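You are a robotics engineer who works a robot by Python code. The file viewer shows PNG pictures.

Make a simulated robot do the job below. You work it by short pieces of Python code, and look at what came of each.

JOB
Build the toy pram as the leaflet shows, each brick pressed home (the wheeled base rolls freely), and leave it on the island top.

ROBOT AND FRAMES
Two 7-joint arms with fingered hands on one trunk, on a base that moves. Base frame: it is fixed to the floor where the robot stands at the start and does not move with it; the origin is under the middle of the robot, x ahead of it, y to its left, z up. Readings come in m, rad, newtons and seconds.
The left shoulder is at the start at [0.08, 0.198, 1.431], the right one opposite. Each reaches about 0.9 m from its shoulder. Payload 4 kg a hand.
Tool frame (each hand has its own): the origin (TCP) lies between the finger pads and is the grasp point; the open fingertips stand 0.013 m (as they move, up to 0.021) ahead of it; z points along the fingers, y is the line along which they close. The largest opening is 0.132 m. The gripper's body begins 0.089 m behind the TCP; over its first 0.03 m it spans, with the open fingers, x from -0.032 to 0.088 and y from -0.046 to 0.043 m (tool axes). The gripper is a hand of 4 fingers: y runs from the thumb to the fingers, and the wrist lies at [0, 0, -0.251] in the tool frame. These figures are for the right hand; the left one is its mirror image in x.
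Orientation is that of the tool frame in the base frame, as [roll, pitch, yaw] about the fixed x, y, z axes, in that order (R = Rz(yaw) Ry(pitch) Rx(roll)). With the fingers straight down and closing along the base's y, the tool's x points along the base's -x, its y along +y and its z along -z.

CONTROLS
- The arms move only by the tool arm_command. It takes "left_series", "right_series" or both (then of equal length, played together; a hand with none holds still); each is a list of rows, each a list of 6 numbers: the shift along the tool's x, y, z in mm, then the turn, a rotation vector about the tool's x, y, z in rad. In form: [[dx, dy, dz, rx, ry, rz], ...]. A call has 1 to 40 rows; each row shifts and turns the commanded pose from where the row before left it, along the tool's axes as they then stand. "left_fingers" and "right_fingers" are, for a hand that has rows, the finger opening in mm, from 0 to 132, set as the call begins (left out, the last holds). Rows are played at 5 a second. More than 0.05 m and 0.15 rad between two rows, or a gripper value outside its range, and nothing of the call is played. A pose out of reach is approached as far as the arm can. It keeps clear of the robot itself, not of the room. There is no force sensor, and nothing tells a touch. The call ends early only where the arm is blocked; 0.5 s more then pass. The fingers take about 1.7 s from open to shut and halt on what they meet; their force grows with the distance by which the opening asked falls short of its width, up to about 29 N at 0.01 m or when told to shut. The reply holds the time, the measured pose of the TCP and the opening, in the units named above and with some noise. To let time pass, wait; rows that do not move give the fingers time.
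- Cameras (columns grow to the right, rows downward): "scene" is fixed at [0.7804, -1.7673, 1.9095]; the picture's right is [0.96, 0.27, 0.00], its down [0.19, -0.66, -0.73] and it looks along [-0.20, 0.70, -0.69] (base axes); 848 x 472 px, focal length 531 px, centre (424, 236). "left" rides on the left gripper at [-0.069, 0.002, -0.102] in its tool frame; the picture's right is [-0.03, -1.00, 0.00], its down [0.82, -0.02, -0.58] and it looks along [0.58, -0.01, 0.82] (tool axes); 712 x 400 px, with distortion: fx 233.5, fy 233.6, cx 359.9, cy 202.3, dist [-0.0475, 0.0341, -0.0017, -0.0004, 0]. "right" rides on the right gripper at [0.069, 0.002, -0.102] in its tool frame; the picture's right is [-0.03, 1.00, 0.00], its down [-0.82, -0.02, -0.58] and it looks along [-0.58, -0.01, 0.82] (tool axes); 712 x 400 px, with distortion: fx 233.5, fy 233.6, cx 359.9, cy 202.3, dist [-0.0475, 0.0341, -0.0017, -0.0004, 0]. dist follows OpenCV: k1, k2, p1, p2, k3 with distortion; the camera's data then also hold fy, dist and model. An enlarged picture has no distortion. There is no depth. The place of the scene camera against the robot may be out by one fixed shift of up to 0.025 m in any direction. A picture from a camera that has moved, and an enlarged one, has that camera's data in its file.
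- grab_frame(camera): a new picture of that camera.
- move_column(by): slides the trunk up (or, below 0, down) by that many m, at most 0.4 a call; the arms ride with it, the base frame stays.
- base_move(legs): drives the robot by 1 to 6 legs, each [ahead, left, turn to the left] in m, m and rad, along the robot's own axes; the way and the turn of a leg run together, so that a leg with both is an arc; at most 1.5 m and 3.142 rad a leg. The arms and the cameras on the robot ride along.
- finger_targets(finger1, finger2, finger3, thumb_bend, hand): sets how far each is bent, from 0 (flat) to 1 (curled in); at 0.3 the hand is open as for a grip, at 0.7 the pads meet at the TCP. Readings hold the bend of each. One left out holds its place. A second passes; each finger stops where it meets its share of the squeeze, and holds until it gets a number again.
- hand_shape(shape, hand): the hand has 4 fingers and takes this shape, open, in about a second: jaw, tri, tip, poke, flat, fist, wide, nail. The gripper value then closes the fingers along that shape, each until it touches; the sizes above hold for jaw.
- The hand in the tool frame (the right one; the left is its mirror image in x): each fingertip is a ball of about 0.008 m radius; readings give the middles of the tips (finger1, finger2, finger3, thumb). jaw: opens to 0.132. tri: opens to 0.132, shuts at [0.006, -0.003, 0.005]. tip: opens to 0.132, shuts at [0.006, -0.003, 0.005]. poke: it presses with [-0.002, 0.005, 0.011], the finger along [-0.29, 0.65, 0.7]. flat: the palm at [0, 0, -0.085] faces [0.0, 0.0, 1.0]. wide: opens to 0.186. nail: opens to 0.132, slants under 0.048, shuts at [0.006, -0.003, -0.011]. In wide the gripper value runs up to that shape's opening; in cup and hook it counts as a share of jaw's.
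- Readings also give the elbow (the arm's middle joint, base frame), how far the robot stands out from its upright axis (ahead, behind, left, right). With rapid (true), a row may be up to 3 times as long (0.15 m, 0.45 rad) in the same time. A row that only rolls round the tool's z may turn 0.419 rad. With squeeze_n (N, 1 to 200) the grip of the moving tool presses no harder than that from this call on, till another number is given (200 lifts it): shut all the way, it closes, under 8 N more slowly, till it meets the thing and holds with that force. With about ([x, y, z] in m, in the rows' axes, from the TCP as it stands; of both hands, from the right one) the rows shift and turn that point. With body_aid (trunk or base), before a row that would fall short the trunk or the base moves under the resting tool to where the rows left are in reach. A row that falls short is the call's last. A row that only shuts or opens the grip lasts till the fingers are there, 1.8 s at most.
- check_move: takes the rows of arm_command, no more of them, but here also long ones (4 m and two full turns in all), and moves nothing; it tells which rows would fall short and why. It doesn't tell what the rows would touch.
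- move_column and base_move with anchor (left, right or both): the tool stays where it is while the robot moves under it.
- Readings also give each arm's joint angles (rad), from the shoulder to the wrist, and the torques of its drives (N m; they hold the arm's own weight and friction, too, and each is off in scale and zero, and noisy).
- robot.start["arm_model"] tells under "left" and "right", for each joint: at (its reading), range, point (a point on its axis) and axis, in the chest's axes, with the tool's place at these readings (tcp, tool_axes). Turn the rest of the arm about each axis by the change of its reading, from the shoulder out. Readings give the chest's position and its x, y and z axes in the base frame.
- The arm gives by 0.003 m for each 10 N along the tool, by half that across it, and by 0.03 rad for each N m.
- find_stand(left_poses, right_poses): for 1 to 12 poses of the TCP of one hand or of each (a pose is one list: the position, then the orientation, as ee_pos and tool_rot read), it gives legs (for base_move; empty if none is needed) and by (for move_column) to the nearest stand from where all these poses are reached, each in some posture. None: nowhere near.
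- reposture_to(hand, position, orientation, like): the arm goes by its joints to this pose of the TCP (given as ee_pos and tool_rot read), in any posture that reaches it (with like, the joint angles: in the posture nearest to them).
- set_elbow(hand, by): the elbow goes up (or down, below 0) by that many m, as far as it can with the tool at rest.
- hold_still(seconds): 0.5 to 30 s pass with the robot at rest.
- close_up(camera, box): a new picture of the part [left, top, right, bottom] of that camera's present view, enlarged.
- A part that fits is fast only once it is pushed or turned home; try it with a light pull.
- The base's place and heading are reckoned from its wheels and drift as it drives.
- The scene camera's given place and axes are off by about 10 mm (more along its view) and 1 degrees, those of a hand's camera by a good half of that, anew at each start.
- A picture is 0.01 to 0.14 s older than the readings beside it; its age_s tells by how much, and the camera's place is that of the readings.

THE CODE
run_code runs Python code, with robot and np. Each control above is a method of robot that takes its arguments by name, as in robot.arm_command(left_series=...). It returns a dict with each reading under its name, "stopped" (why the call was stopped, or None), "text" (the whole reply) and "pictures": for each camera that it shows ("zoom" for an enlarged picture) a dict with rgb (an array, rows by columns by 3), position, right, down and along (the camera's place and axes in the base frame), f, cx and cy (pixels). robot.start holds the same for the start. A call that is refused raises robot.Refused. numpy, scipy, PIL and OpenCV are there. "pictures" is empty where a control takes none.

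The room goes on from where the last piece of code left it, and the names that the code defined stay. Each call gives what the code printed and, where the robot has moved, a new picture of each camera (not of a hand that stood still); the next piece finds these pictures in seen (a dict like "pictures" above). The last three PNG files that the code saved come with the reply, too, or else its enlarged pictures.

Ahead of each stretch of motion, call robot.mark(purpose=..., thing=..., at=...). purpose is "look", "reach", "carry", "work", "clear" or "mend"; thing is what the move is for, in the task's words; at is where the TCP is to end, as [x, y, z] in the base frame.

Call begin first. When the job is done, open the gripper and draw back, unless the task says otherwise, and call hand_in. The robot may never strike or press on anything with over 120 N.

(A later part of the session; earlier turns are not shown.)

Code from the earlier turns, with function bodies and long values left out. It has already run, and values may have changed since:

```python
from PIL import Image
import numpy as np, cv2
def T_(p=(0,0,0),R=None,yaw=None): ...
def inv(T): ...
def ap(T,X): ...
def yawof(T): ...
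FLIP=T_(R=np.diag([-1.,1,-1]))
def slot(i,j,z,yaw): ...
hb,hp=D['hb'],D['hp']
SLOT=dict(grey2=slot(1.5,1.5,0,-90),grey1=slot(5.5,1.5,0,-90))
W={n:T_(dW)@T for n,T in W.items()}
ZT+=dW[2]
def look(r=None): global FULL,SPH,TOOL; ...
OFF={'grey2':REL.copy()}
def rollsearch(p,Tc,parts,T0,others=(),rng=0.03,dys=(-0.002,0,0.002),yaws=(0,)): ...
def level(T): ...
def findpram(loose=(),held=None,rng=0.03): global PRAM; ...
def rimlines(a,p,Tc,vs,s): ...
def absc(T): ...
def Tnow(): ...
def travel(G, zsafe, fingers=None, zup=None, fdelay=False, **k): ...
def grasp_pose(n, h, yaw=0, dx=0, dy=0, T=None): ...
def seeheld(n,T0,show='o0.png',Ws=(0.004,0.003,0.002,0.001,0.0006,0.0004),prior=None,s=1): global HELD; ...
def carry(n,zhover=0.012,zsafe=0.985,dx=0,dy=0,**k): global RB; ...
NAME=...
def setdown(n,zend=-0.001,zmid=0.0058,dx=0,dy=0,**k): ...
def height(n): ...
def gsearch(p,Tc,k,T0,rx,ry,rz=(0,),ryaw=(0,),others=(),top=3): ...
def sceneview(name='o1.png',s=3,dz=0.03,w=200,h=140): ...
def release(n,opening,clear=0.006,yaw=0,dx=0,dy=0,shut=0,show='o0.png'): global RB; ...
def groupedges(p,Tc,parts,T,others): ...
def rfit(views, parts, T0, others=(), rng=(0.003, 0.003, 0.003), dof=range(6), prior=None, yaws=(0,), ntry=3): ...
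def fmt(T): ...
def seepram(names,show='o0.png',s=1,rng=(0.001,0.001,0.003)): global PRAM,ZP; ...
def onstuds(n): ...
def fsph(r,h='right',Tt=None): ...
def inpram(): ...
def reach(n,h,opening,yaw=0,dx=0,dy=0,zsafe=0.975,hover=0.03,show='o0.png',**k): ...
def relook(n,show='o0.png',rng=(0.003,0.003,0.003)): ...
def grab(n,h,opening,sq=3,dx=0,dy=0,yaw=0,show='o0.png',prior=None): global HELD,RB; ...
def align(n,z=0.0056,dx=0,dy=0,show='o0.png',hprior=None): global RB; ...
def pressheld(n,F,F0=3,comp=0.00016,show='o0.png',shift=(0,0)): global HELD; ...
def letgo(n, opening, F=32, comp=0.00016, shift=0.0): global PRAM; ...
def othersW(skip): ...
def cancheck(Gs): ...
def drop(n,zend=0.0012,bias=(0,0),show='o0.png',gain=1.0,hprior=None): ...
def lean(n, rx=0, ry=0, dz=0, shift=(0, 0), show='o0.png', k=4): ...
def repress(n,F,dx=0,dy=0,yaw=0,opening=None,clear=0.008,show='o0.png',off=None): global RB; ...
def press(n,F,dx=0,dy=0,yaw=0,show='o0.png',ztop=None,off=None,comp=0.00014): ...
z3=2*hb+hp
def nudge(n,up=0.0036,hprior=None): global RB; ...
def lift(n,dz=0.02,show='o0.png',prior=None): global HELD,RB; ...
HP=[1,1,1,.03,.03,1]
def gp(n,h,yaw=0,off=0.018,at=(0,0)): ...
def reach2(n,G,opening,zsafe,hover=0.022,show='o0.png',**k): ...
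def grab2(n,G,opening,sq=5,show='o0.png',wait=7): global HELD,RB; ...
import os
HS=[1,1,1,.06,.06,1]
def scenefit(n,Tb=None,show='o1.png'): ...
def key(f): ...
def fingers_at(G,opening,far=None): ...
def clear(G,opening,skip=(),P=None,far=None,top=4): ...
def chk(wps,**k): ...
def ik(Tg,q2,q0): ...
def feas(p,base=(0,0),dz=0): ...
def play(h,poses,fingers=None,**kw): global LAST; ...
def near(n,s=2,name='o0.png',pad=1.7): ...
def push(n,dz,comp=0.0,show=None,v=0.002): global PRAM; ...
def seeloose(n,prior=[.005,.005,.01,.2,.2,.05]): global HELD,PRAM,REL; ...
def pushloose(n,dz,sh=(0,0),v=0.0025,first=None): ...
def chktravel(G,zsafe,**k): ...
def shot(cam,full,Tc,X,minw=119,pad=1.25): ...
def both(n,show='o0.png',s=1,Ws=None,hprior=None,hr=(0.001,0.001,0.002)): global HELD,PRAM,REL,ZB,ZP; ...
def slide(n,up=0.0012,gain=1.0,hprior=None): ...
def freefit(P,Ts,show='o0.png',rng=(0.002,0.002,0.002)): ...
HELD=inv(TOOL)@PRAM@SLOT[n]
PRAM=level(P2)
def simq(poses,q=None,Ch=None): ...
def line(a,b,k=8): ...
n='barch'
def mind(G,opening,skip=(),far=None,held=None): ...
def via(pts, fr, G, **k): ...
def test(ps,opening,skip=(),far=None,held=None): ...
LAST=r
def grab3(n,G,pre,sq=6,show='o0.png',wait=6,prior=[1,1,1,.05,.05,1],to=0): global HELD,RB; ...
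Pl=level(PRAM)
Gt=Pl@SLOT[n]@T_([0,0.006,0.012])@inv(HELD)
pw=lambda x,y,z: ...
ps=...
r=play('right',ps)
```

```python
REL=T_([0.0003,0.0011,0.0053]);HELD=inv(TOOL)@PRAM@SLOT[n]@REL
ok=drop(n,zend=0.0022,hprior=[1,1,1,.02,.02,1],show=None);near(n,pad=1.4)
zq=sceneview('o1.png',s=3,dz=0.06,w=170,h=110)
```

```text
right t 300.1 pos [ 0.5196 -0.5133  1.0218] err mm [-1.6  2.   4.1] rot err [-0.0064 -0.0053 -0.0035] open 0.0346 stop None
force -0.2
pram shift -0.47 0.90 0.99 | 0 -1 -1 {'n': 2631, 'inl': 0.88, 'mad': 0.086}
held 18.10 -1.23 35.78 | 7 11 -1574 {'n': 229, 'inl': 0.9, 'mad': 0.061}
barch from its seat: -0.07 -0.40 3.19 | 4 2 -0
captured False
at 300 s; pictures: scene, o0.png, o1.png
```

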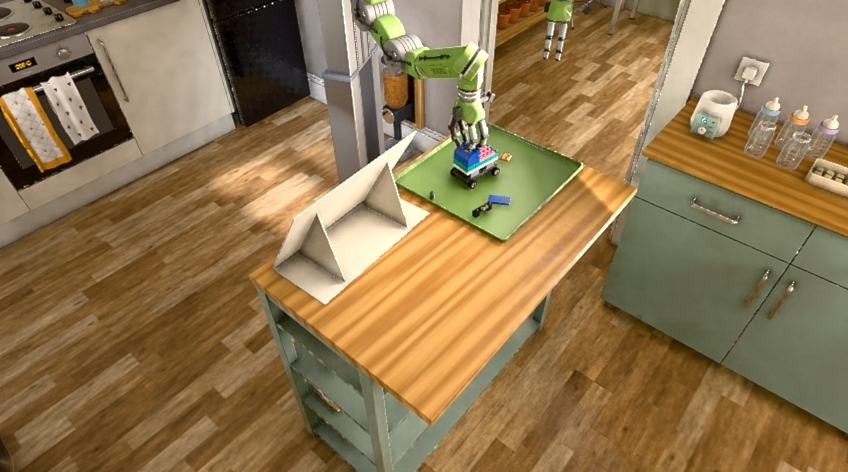

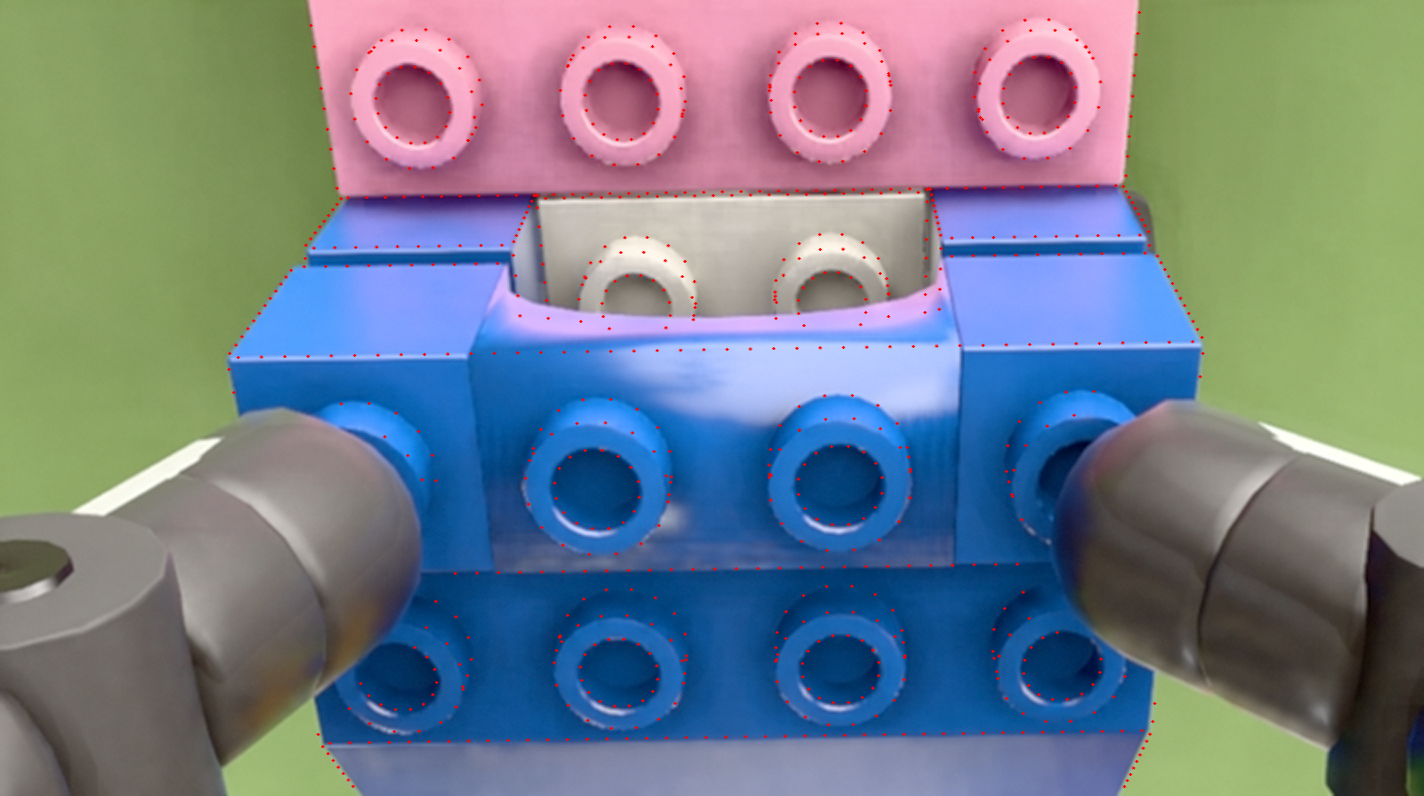

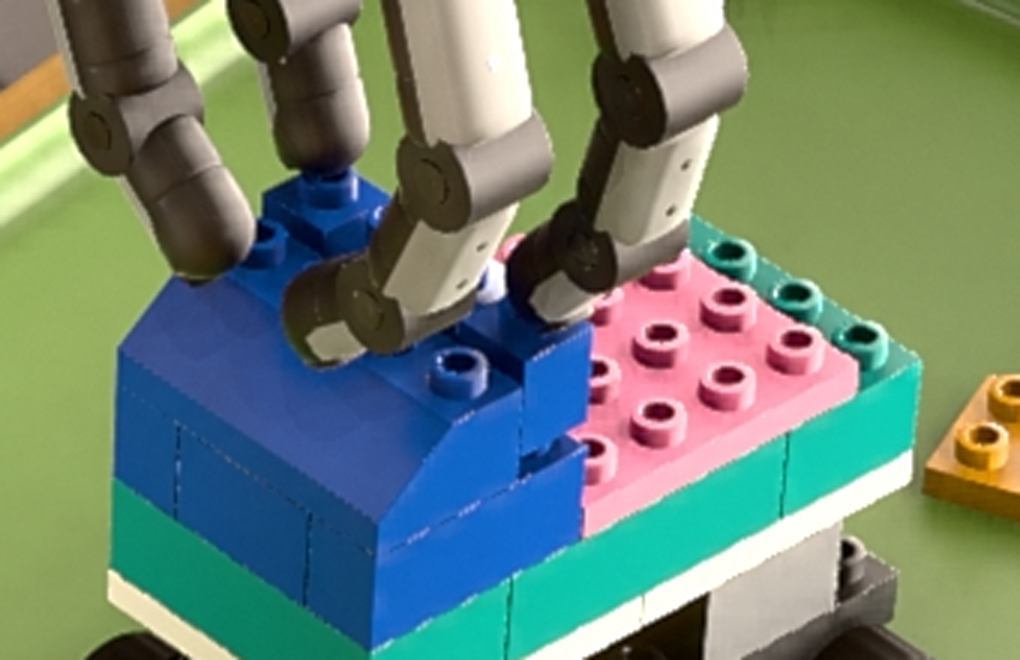

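```python
REL=T_([0,0,0.0035])
pressheld(n,14,F0=1,comp=0.0001,shift=(0,0.0008),show=None);near(n,pad=1.4) if False else None
HELD=inv(TOOL)@PRAM@SLOT[n];near(n,pad=1.4)
zq=sceneview('o1.png',s=3,dz=0.06,w=170,h=110)
```

```text
right t 301.0 pos [ 0.5196 -0.5139  1.0165] err mm [-0.2  2.   9.6] rot err [-0.0026 -0.014  -0.0026] open 0.0349 stop None
force 12.1 tips [[18.1, 27.7, 5.4], [-18.2, 15.4, 1.8], [-17.2, -14.7, 2.4], [17.4, -27.2, 4.8]]
roll search: dx -1 dy -2 mm, score 0.365; next best 0.228 at -16
pram shift 0.18 1.03 -0.28 | 1 -2 1 {'n': 1779, 'inl': 0.87, 'mad': 0.097}
barch from its seat: -0.08 -0.43 -0.24 | 2 4 -1 {'n': 206, 'inl': 0.87, 'mad': 0.094}
tips middle over the pram [-42.4  -1.2  94.9]
at 301 s; pictures: scene, right, o0.png, o1.png
```

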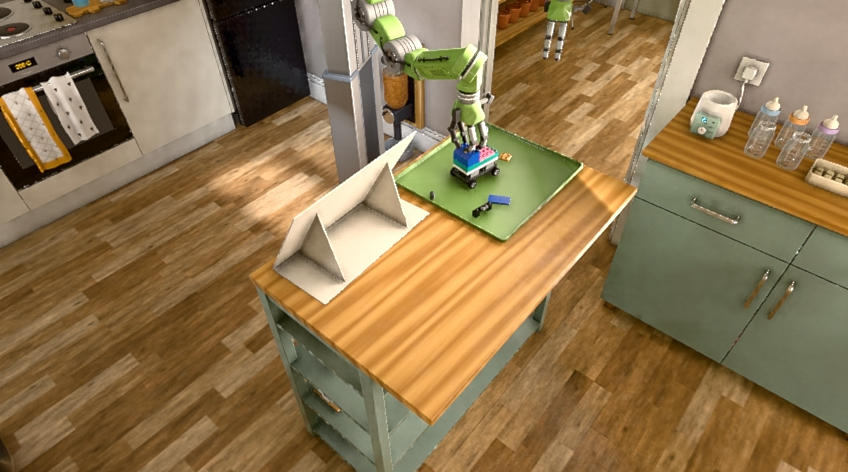

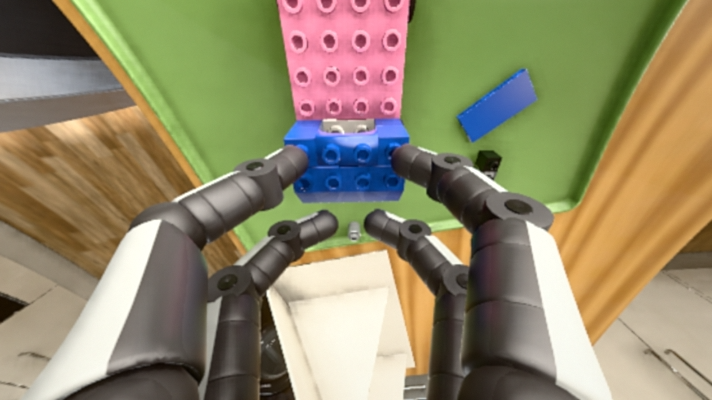

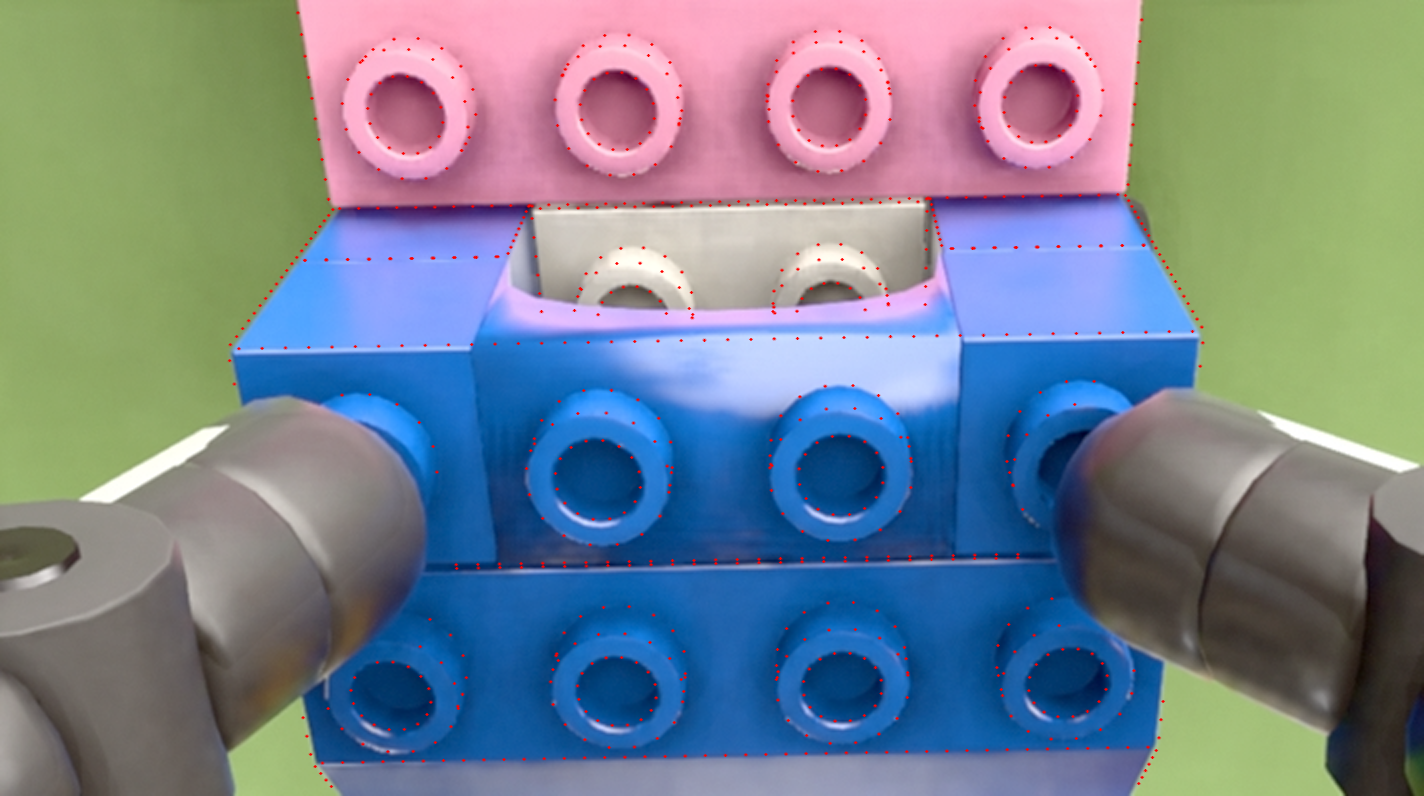

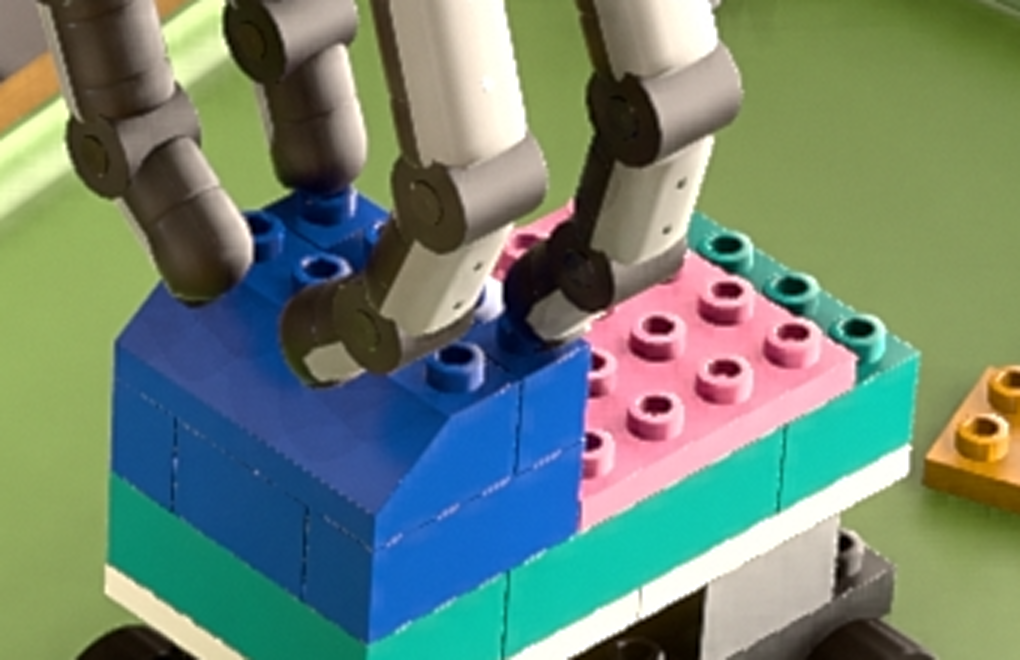

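```python
letgo(n,50,F=12,comp=0.0001)
look();OFF[n]=np.eye(4);findpram(rng=0.01);seepram([n],None)
n='orange';W[n][2,3]=ZT;SLOT[n]=slot(4.5,1.5,z3+hp,0)
G=gp(n,0.0162,yaw=0,off=0.018);print(G[:3,3],np.degrees(yawof(G@FLIP)));clear(G,17,[n])
a=TOOL[:3,3];Gh=T_([0,0,0.024])@G;Pl=level(PRAM)
ps=via([a+[0,0,0.017],pw(40,-3,1.03),pw(125,-12,1.0),Gh[:3,3]+[0,0,0.016]],[0.0,0.45,0.9,1.0],Gh,blend=[0.01,0.03,0.025,0.01],vstart=0.008,v=0.04)
ok=test(ps,50,[n])
```

```text
right t 301.7 pos [ 0.5197 -0.5171  1.017 ] err mm [-0.8 -2.2  2.3] rot err [-0.003  -0.004  -0.0035] open 0.0341 stop None
right t 302.9 pos [ 0.5192 -0.5167  1.0174] err mm [-1.3 -1.8  2.7] rot err [-0.0035 -0.0012 -0.0045] open 0.0497 stop None
roll search: dx -1 dy 0 mm, score 0.464; next best 0.188 at 14
pram shift 0.04 0.04 -0.45 | 1 -2 -4 {'n': 1829, 'inl': 0.87, 'mad': 0.098}
barch from its seat: -0.17 -0.58 0.04 | -19 6 3 {'n': 257, 'inl': 0.89, 'mad': 0.088}
tips middle over the pram [-42.4  -0.8  94.8]
[ 0.63660908 -0.36729514  0.90697959] -10.886172045599157
clearance [(16.9, 'teal3'), (16.9, 'w44b'), (21.5, 'base'), (33.2, 'grey1')] | wrist u v z 0.731 -0.079 1.158
[(12, 'slope'), (14, 'slope'), (13, 'slope'), (13, 'slope'), (12, 'barch'), (11, 'barch'), (12, 'barch'), (15, 'barch'), (22, 'barch'), (29, 'barch'), (30, 'pink'), (26, 'pink'), (26, 'pink'), (26, 'teal3'), (24, 'teal3'), (18, 'teal3'), (11, 'teal3'), (8, 'teal3')]
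18 rows: every row is in reach
at 303 s; pictures: scene, right, 992_zoom.png, 993_zoom.png, 994_zoom.png
```

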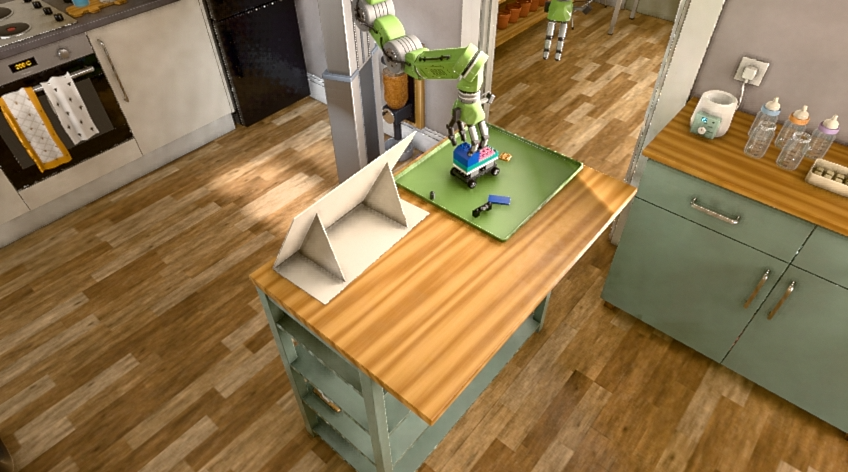

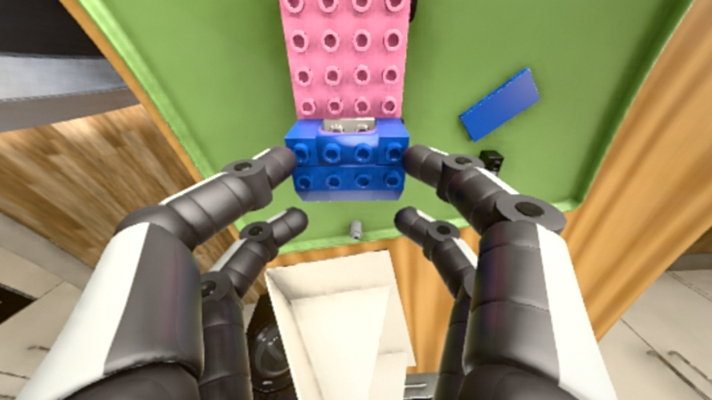

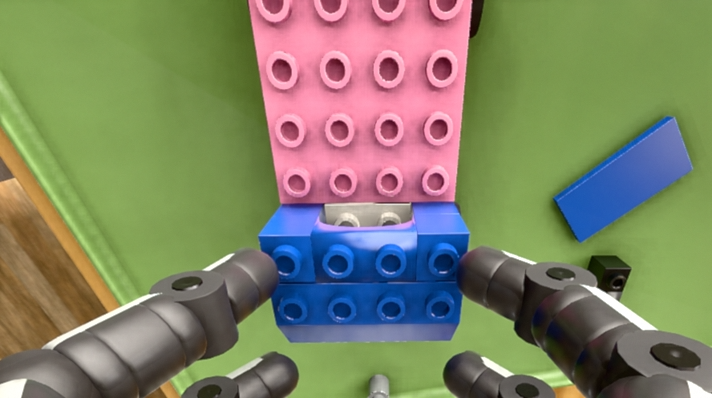

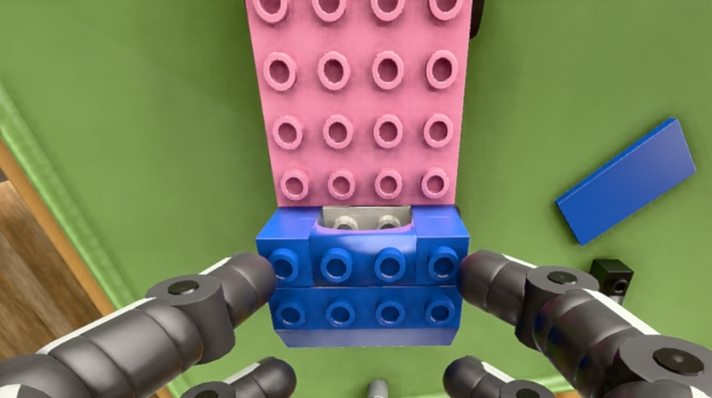

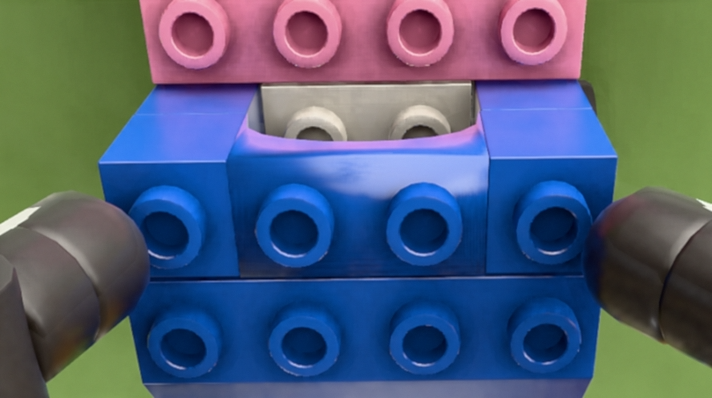

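```python
robot.mark(purpose='reach',thing=NAME[n],at=G[:3,3].tolist())
r=play('right',ps[:1]);r=play('right',ps[1:],fingers=17,squeeze_n=9);print(r['right_joint angles'])
look();T=relook(n,rng=(0.004,0.004,0.003));print(T[2,3]-ZT);clear(gp(n,0.0162),17,[n])
```

```text
right t 303.6 pos [ 0.5197 -0.5123  1.033 ] err mm [-1.6  2.1  3.2] rot err [-0.0036 -0.0048 -0.0035] open 0.0498 stop None
right t 307.5 pos [ 0.6361 -0.3659  0.9315] err mm [-1.2  1.8  2.3] rot err [0.0023 0.0006 0.0014] open 0.0167 stop None
[0.199, 0.038, 0.881, 0.747, 2.454, 2.049, 0.871]
orange shift -0.75 -0.57 -0.51 | 0 0 -0 {'n': 252, 'inl': 0.96, 'mad': 0.05} in tool [18.3 -1.  46.5]
-0.000510384017525567
clearance [(16.1, 'teal3'), (16.1, 'w44b'), (20.6, 'base'), (32.3, 'grey1')] | wrist u v z 0.73 -0.08 1.157
at 307 s; pictures: scene, right, o0.png
```

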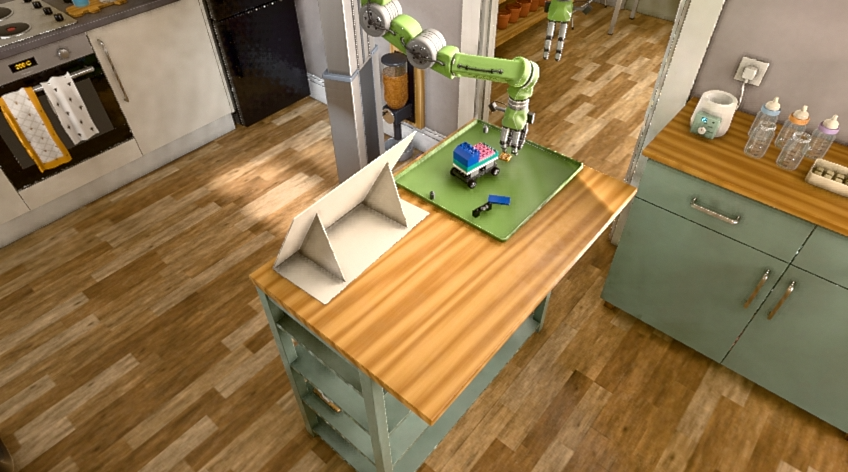

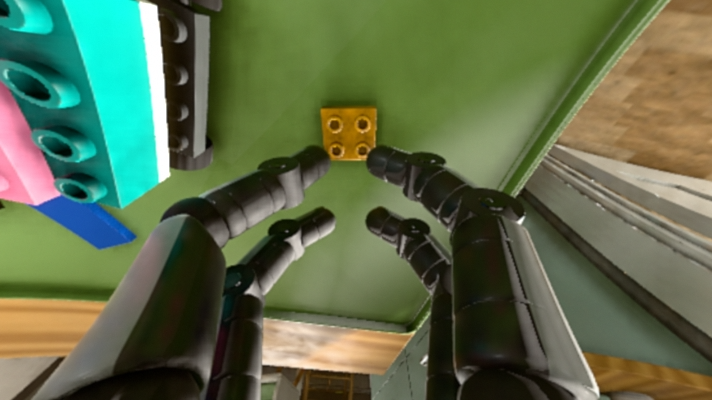

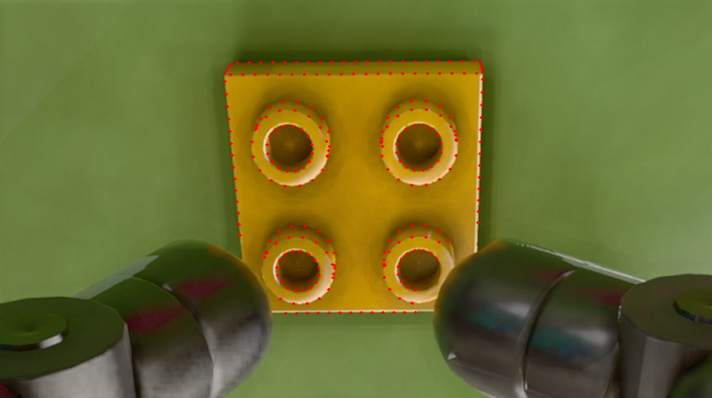

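```python
grab3(n,gp(n,0.0165,yaw=0,off=0.018),None,sq=6,show='o1.png',wait=5)
t=np.array(LAST['right_fingertips'])*1000
if 8.5<(t[0,1]-t[3,1])/2<14: ok=lift(n,0.016,prior=[1,1,1,.1,.1,1])
```

```text
right t 308.5 pos [ 0.6368 -0.3672  0.906 ] err mm [0.1 1.5 1.8] rot err [-0.0006 -0.0018  0.0014] open 0.0167 stop None
tips [[18.1, 15.5, 5.0], [-17.7, 16.5, 5.0], [-18.5, -16.2, 5.3], [18.0, -17.0, 7.3]]
right t 309.9 pos [ 0.6352 -0.3677  0.9075] err mm [-1.5  1.   3.3] rot err [-0.0025 -0.0014  0.0034] open 0.0 stop None
force 2.2 tips [[18.3, 15.1, 5.2], [-17.3, 6.2, 4.1], [-18.7, -5.5, 4.2], [18.1, -7.0, 6.7]]
held 17.83 3.15 21.82 | -6 -2 3 {'n': 155, 'inl': 0.98, 'mad': 0.054}
right t 311.0 pos [ 0.6357 -0.3676  0.9226] err mm [-1.   1.1  2.4] rot err [-0.001  -0.0038  0.0014] open 0.0 stop None
tips [[17.9, 16.0, 6.2], [-17.3, 6.2, 4.1], [-18.7, -5.5, 4.2], [18.1, -7.0, 6.7]]
held True scores 0.55 / on the tray 0.33
held 17.75 3.40 22.14 | 3 -10 2 {'n': 165, 'inl': 0.98, 'mad': 0.05}
at 311 s; pictures: scene, right, o1.png, o0.png
```

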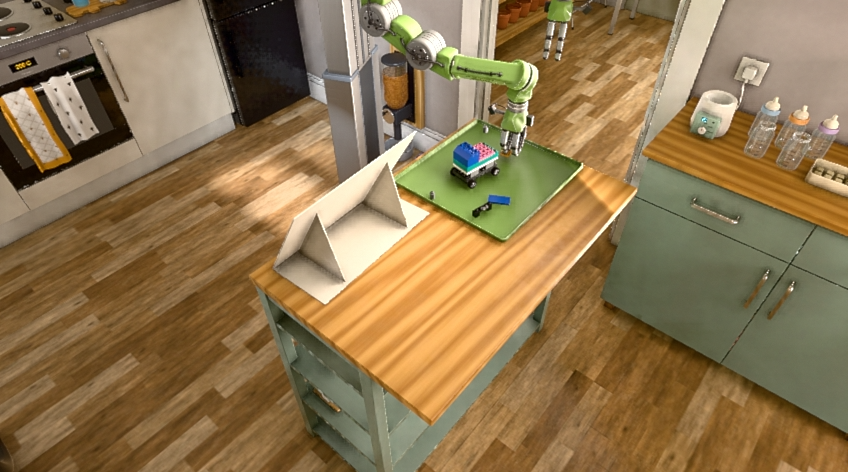

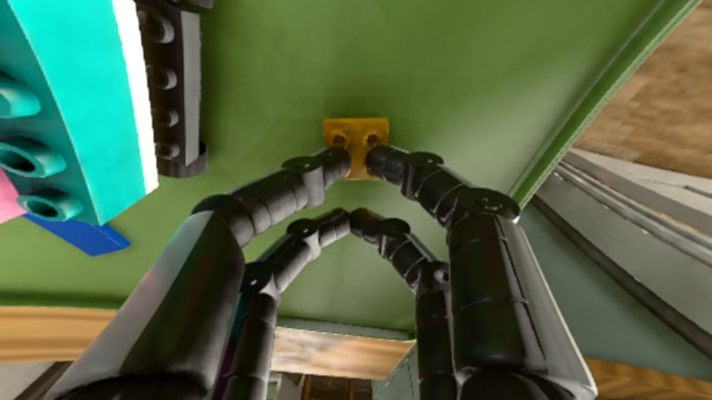

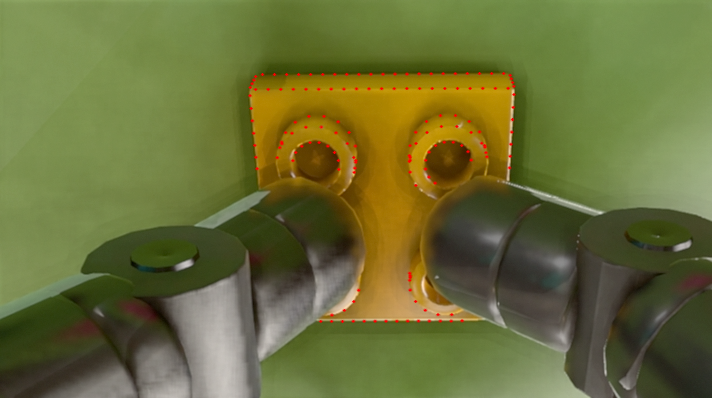

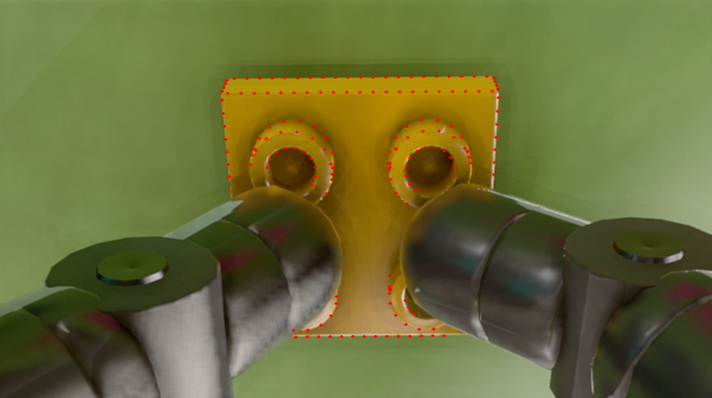

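```python
d='/workdir/runs/start0/'
for f in sorted(os.listdir(d)):
    if f.endswith('.png'):print(f,Image.open(d+f).size)
```

```text
all.png (1424, 796)
b.png (880, 800)
o0.png (712, 398)
o1.png (712, 398)
o2.png (1272, 708)
s2.png (1424, 796)
s3.png (1424, 796)
s45.png (1424, 796)
s6.png (1424, 796)
s7.png (1424, 796)
s8.png (1424, 796)
s9.png (1424, 796)
sf.png (1424, 796)
st.png (1424, 796)
sz0.png (1696, 944)
sz1.png (1696, 944)
sz2.png (1696, 944)
top.png (1067, 1001)
at 311 s; pictures: none, as the robot has not moved
```

View /workdir/runs/start0/s9.png

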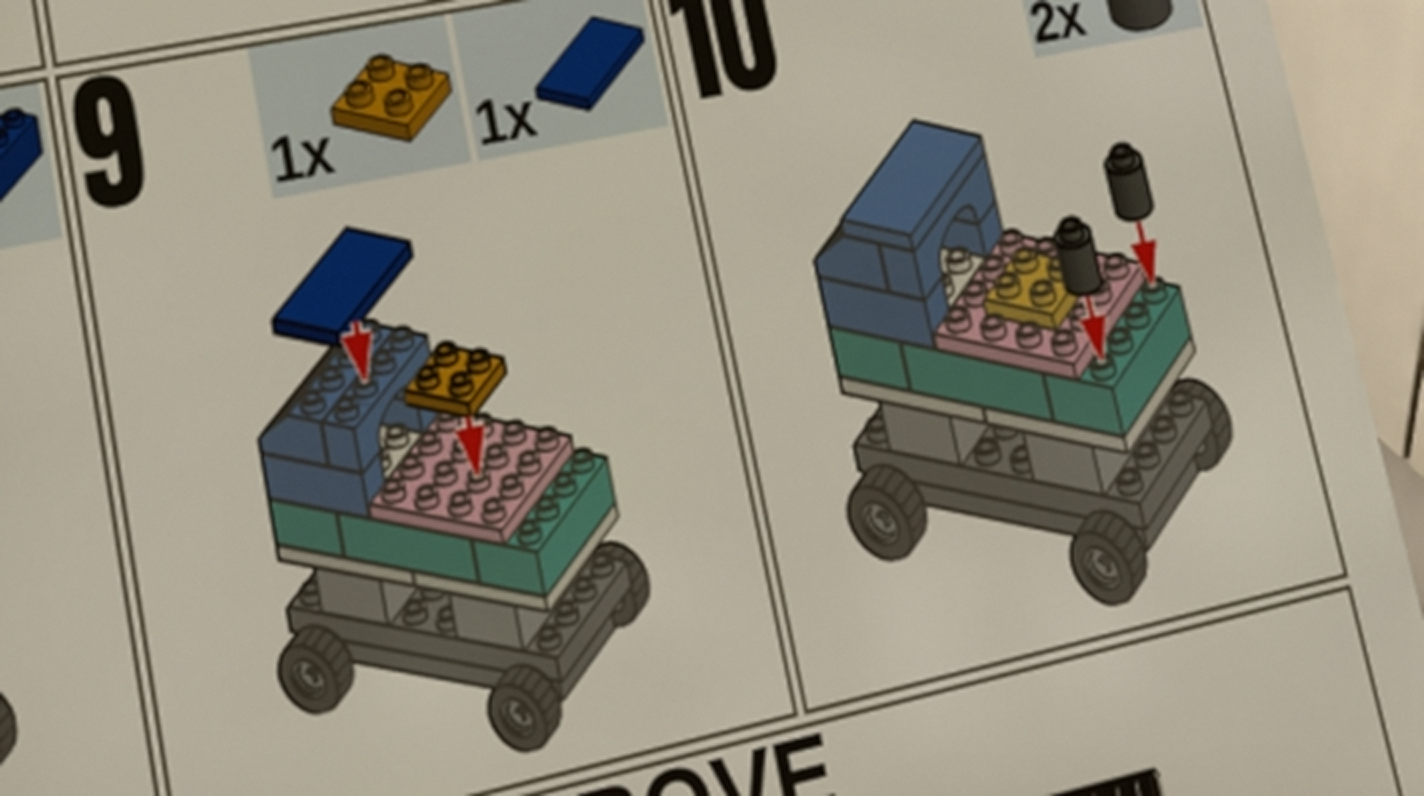

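View /workdir/runs/start0/sf.png

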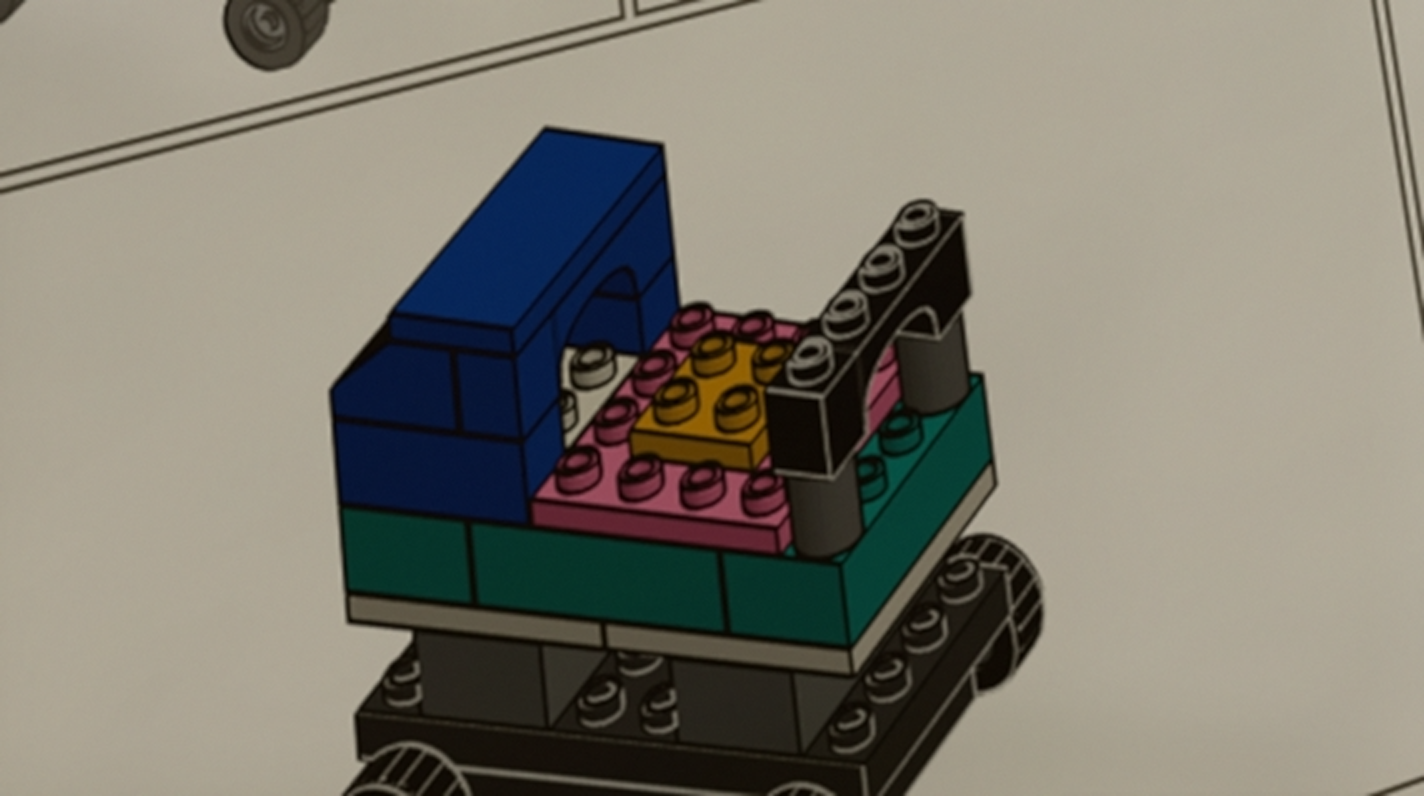

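View /workdir/runs/start0/s8.png

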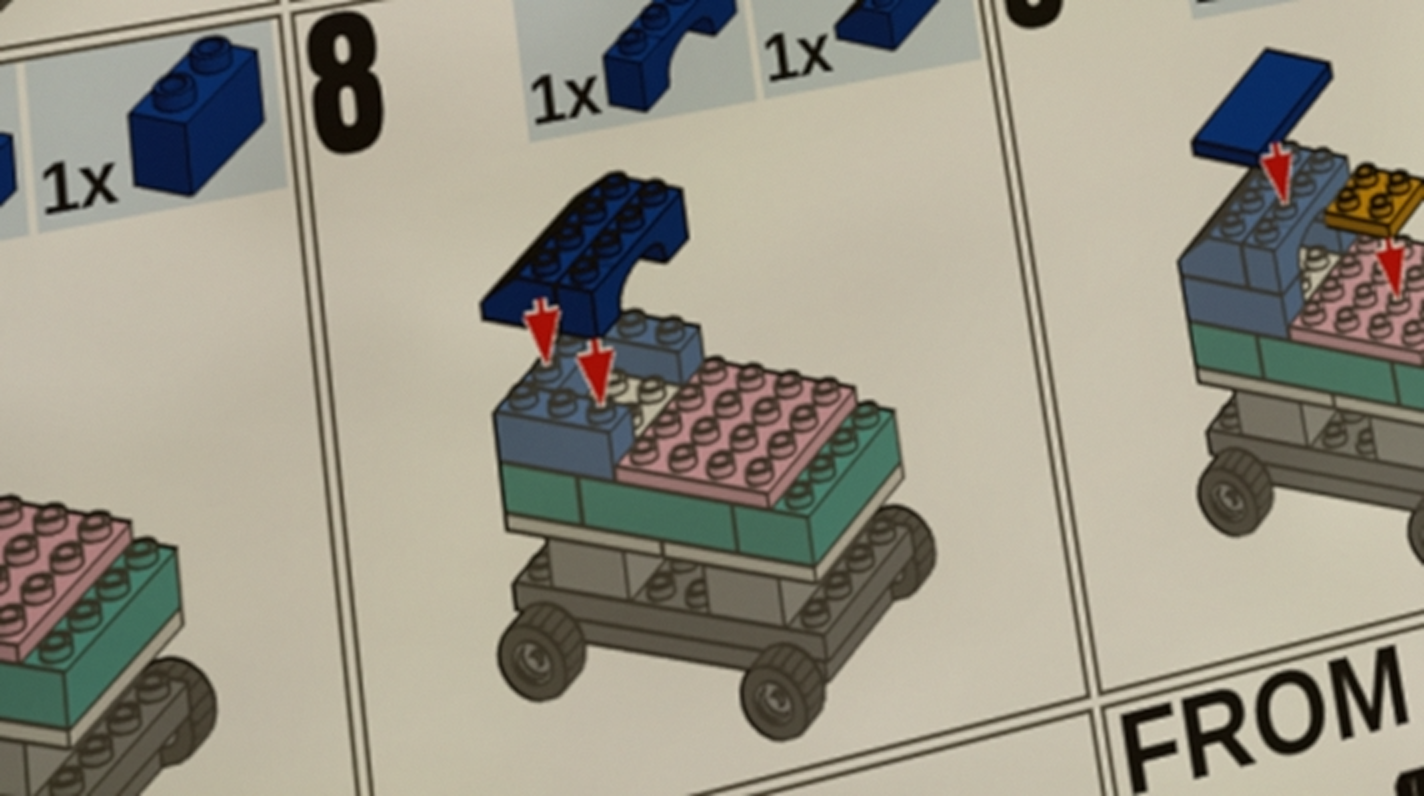

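```python
Pl=level(PRAM);Gt=Pl@SLOT[n]@T_([0,0,0.011])@inv(HELD);print(Gt[:3,3],np.degrees(yawof(Gt@FLIP)),ap(inv(Pl),Gt[:3,3]),ap(inv(Pl),TOOL[:3,3]))
a=TOOL[:3,3]
ps=via([np.r_[a[:2],1.008],Gt[:3,3]+[0,0,0.008]],[0.35,0.98],Gt,blend=[0.04,0.007],v=0.034,vstart=0.008)
if test(ps,8,far=0,held=n):
    robot.mark(purpose='carry',thing=NAME[n],at=(Pl@SLOT[n]@inv(HELD))[:3,3].tolist())
    r=play('right',ps);RB=r;print(r['right_joint angles'],(np.array(r['right_fingertips'])*1000).round(1).tolist())
    del W[n];look();findpram(held=n,rng=0.02);both(n,hprior=HP,s=1.5)
```

```text
[ 0.56459031 -0.45399142  1.00227012] 55.78389706876273 [ 0.03397501 -0.00343175  0.08415742] [ 0.14543521 -0.01353235  0.00393193]
[(19, 'teal3'), (26, 'teal3'), (40, 'teal3'), (40, 'teal3'), (31, 'teal3'), (22, 'teal3'), (15, 'pink'), (14, 'pink'), (15, 'pink'), (15, 'pink'), (7, 'pink')]
11 rows: every row is in reach

right t 313.8 pos [ 0.5631 -0.4533  1.0031] err mm [-2.2  1.1  2.6] rot err [-0.0053  0.0037  0.002 ] open 0.0 stop None
[0.424, -0.272, 1.417, 0.613, 2.347, 2.203, -0.609] [[17.9, 16.0, 6.2], [-17.3, 6.2, 4.1], [-18.7, -5.5, 4.2], [18.1, -7.0, 6.7]]
roll search: dx -16 dy 2 mm, score 0.371; next best 0.363 at 0
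pram shift 1.34 -0.54 -0.28 | -0 -2 1 {'n': 1752, 'inl': 0.74, 'mad': 0.102}
held 17.69 3.35 22.35 | 7 -9 -1 {'n': 165, 'inl': 0.97, 'mad': 0.042}
orange from its seat: 14.86 -0.66 11.87 | -1 9 5
at 314 s; pictures: scene, right, o0.png
```

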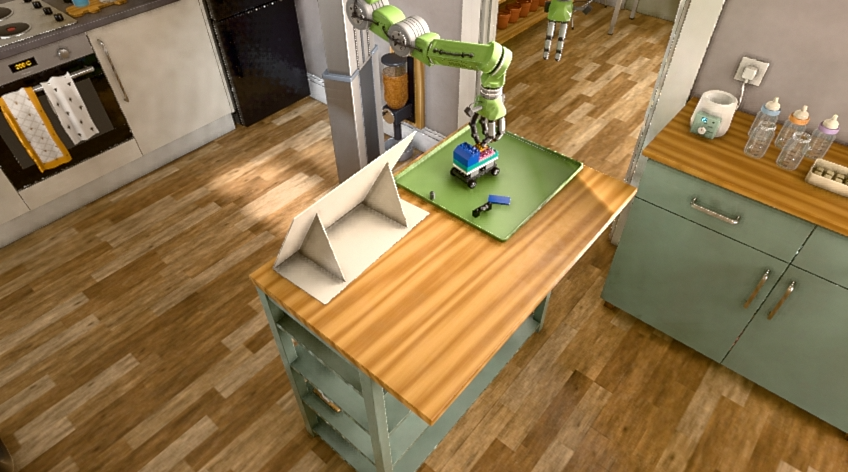

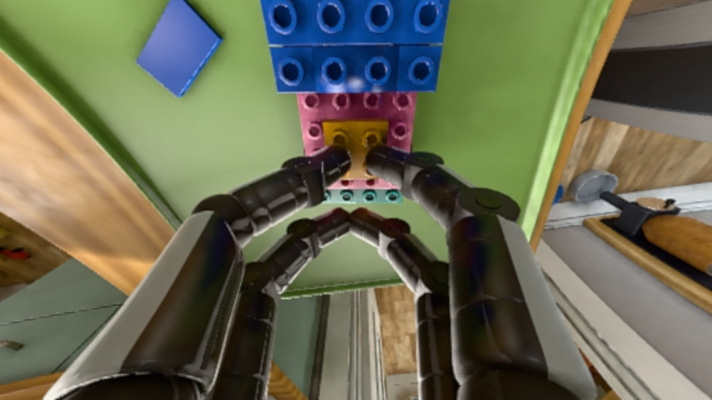

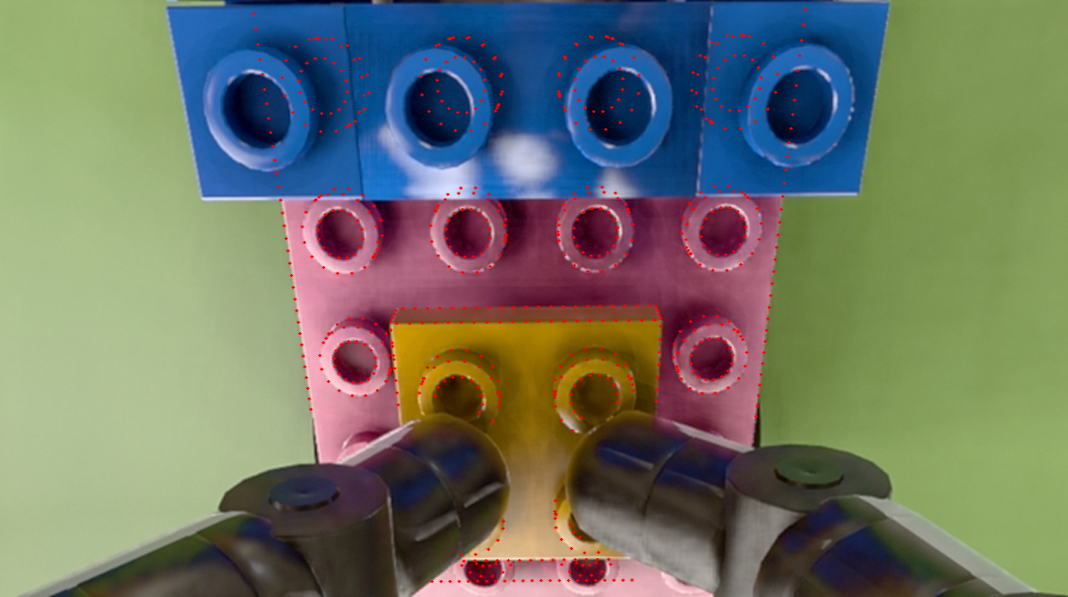

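```python
PRAM=level(PRAM)@T_([0.016,0,0]);both(n,hprior=HP,s=1.5)
```

```text
pram shift -0.10 -0.07 0.03 | -1 -0 0 {'n': 2293, 'inl': 0.9, 'mad': 0.091}
held 17.68 3.33 22.50 | 9 -6 -2 {'n': 166, 'inl': 0.96, 'mad': 0.049}
orange from its seat: -1.14 -0.69 11.75 | -2 10 5
at 314 s; pictures: o0.png
```

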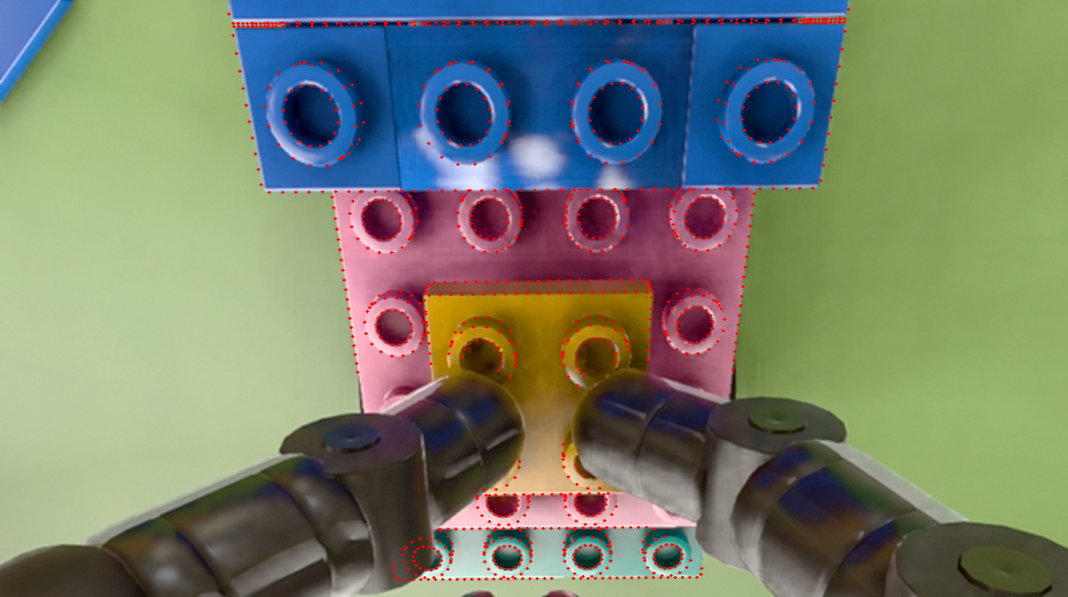

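```python
align(n,z=0.0052,hprior=HP,show=None)
ok=drop(n,zend=0.0018,hprior=HP,show=None);near(n,pad=2.0)
zq=sceneview('o1.png',s=3,dz=0.06,w=170,h=110)
```

```text
right t 314.6 pos [ 0.5653 -0.4516  0.9963] err mm [-0.1  1.7  2.2] rot err [-0.0014  0.0044 -0.0048] open 0.0 stop None
pram shift 0.67 -0.59 0.31 | -0 -0 -2 {'n': 2013, 'inl': 0.91, 'mad': 0.083}
held 17.79 3.35 22.28 | 11 -3 3 {'n': 166, 'inl': 0.98, 'mad': 0.064}
orange from its seat: -0.13 0.12 5.03 | -1 0 -8
right t 315.4 pos [ 0.5643 -0.4529  0.9943] err mm [-1.2  0.3  3.6] rot err [ 0.0001  0.0039 -0.0035] open 0.0 stop None
force 0.9
pram shift -0.78 -0.52 0.04 | -0 -1 1 {'n': 1954, 'inl': 0.89, 'mad': 0.082}
held 17.78 3.30 22.15 | 13 -4 2 {'n': 165, 'inl': 0.97, 'mad': 0.051}
orange from its seat: 0.26 0.03 2.95 | -2 -1 0
captured True
at 315 s; pictures: scene, right, o0.png, o1.png
```

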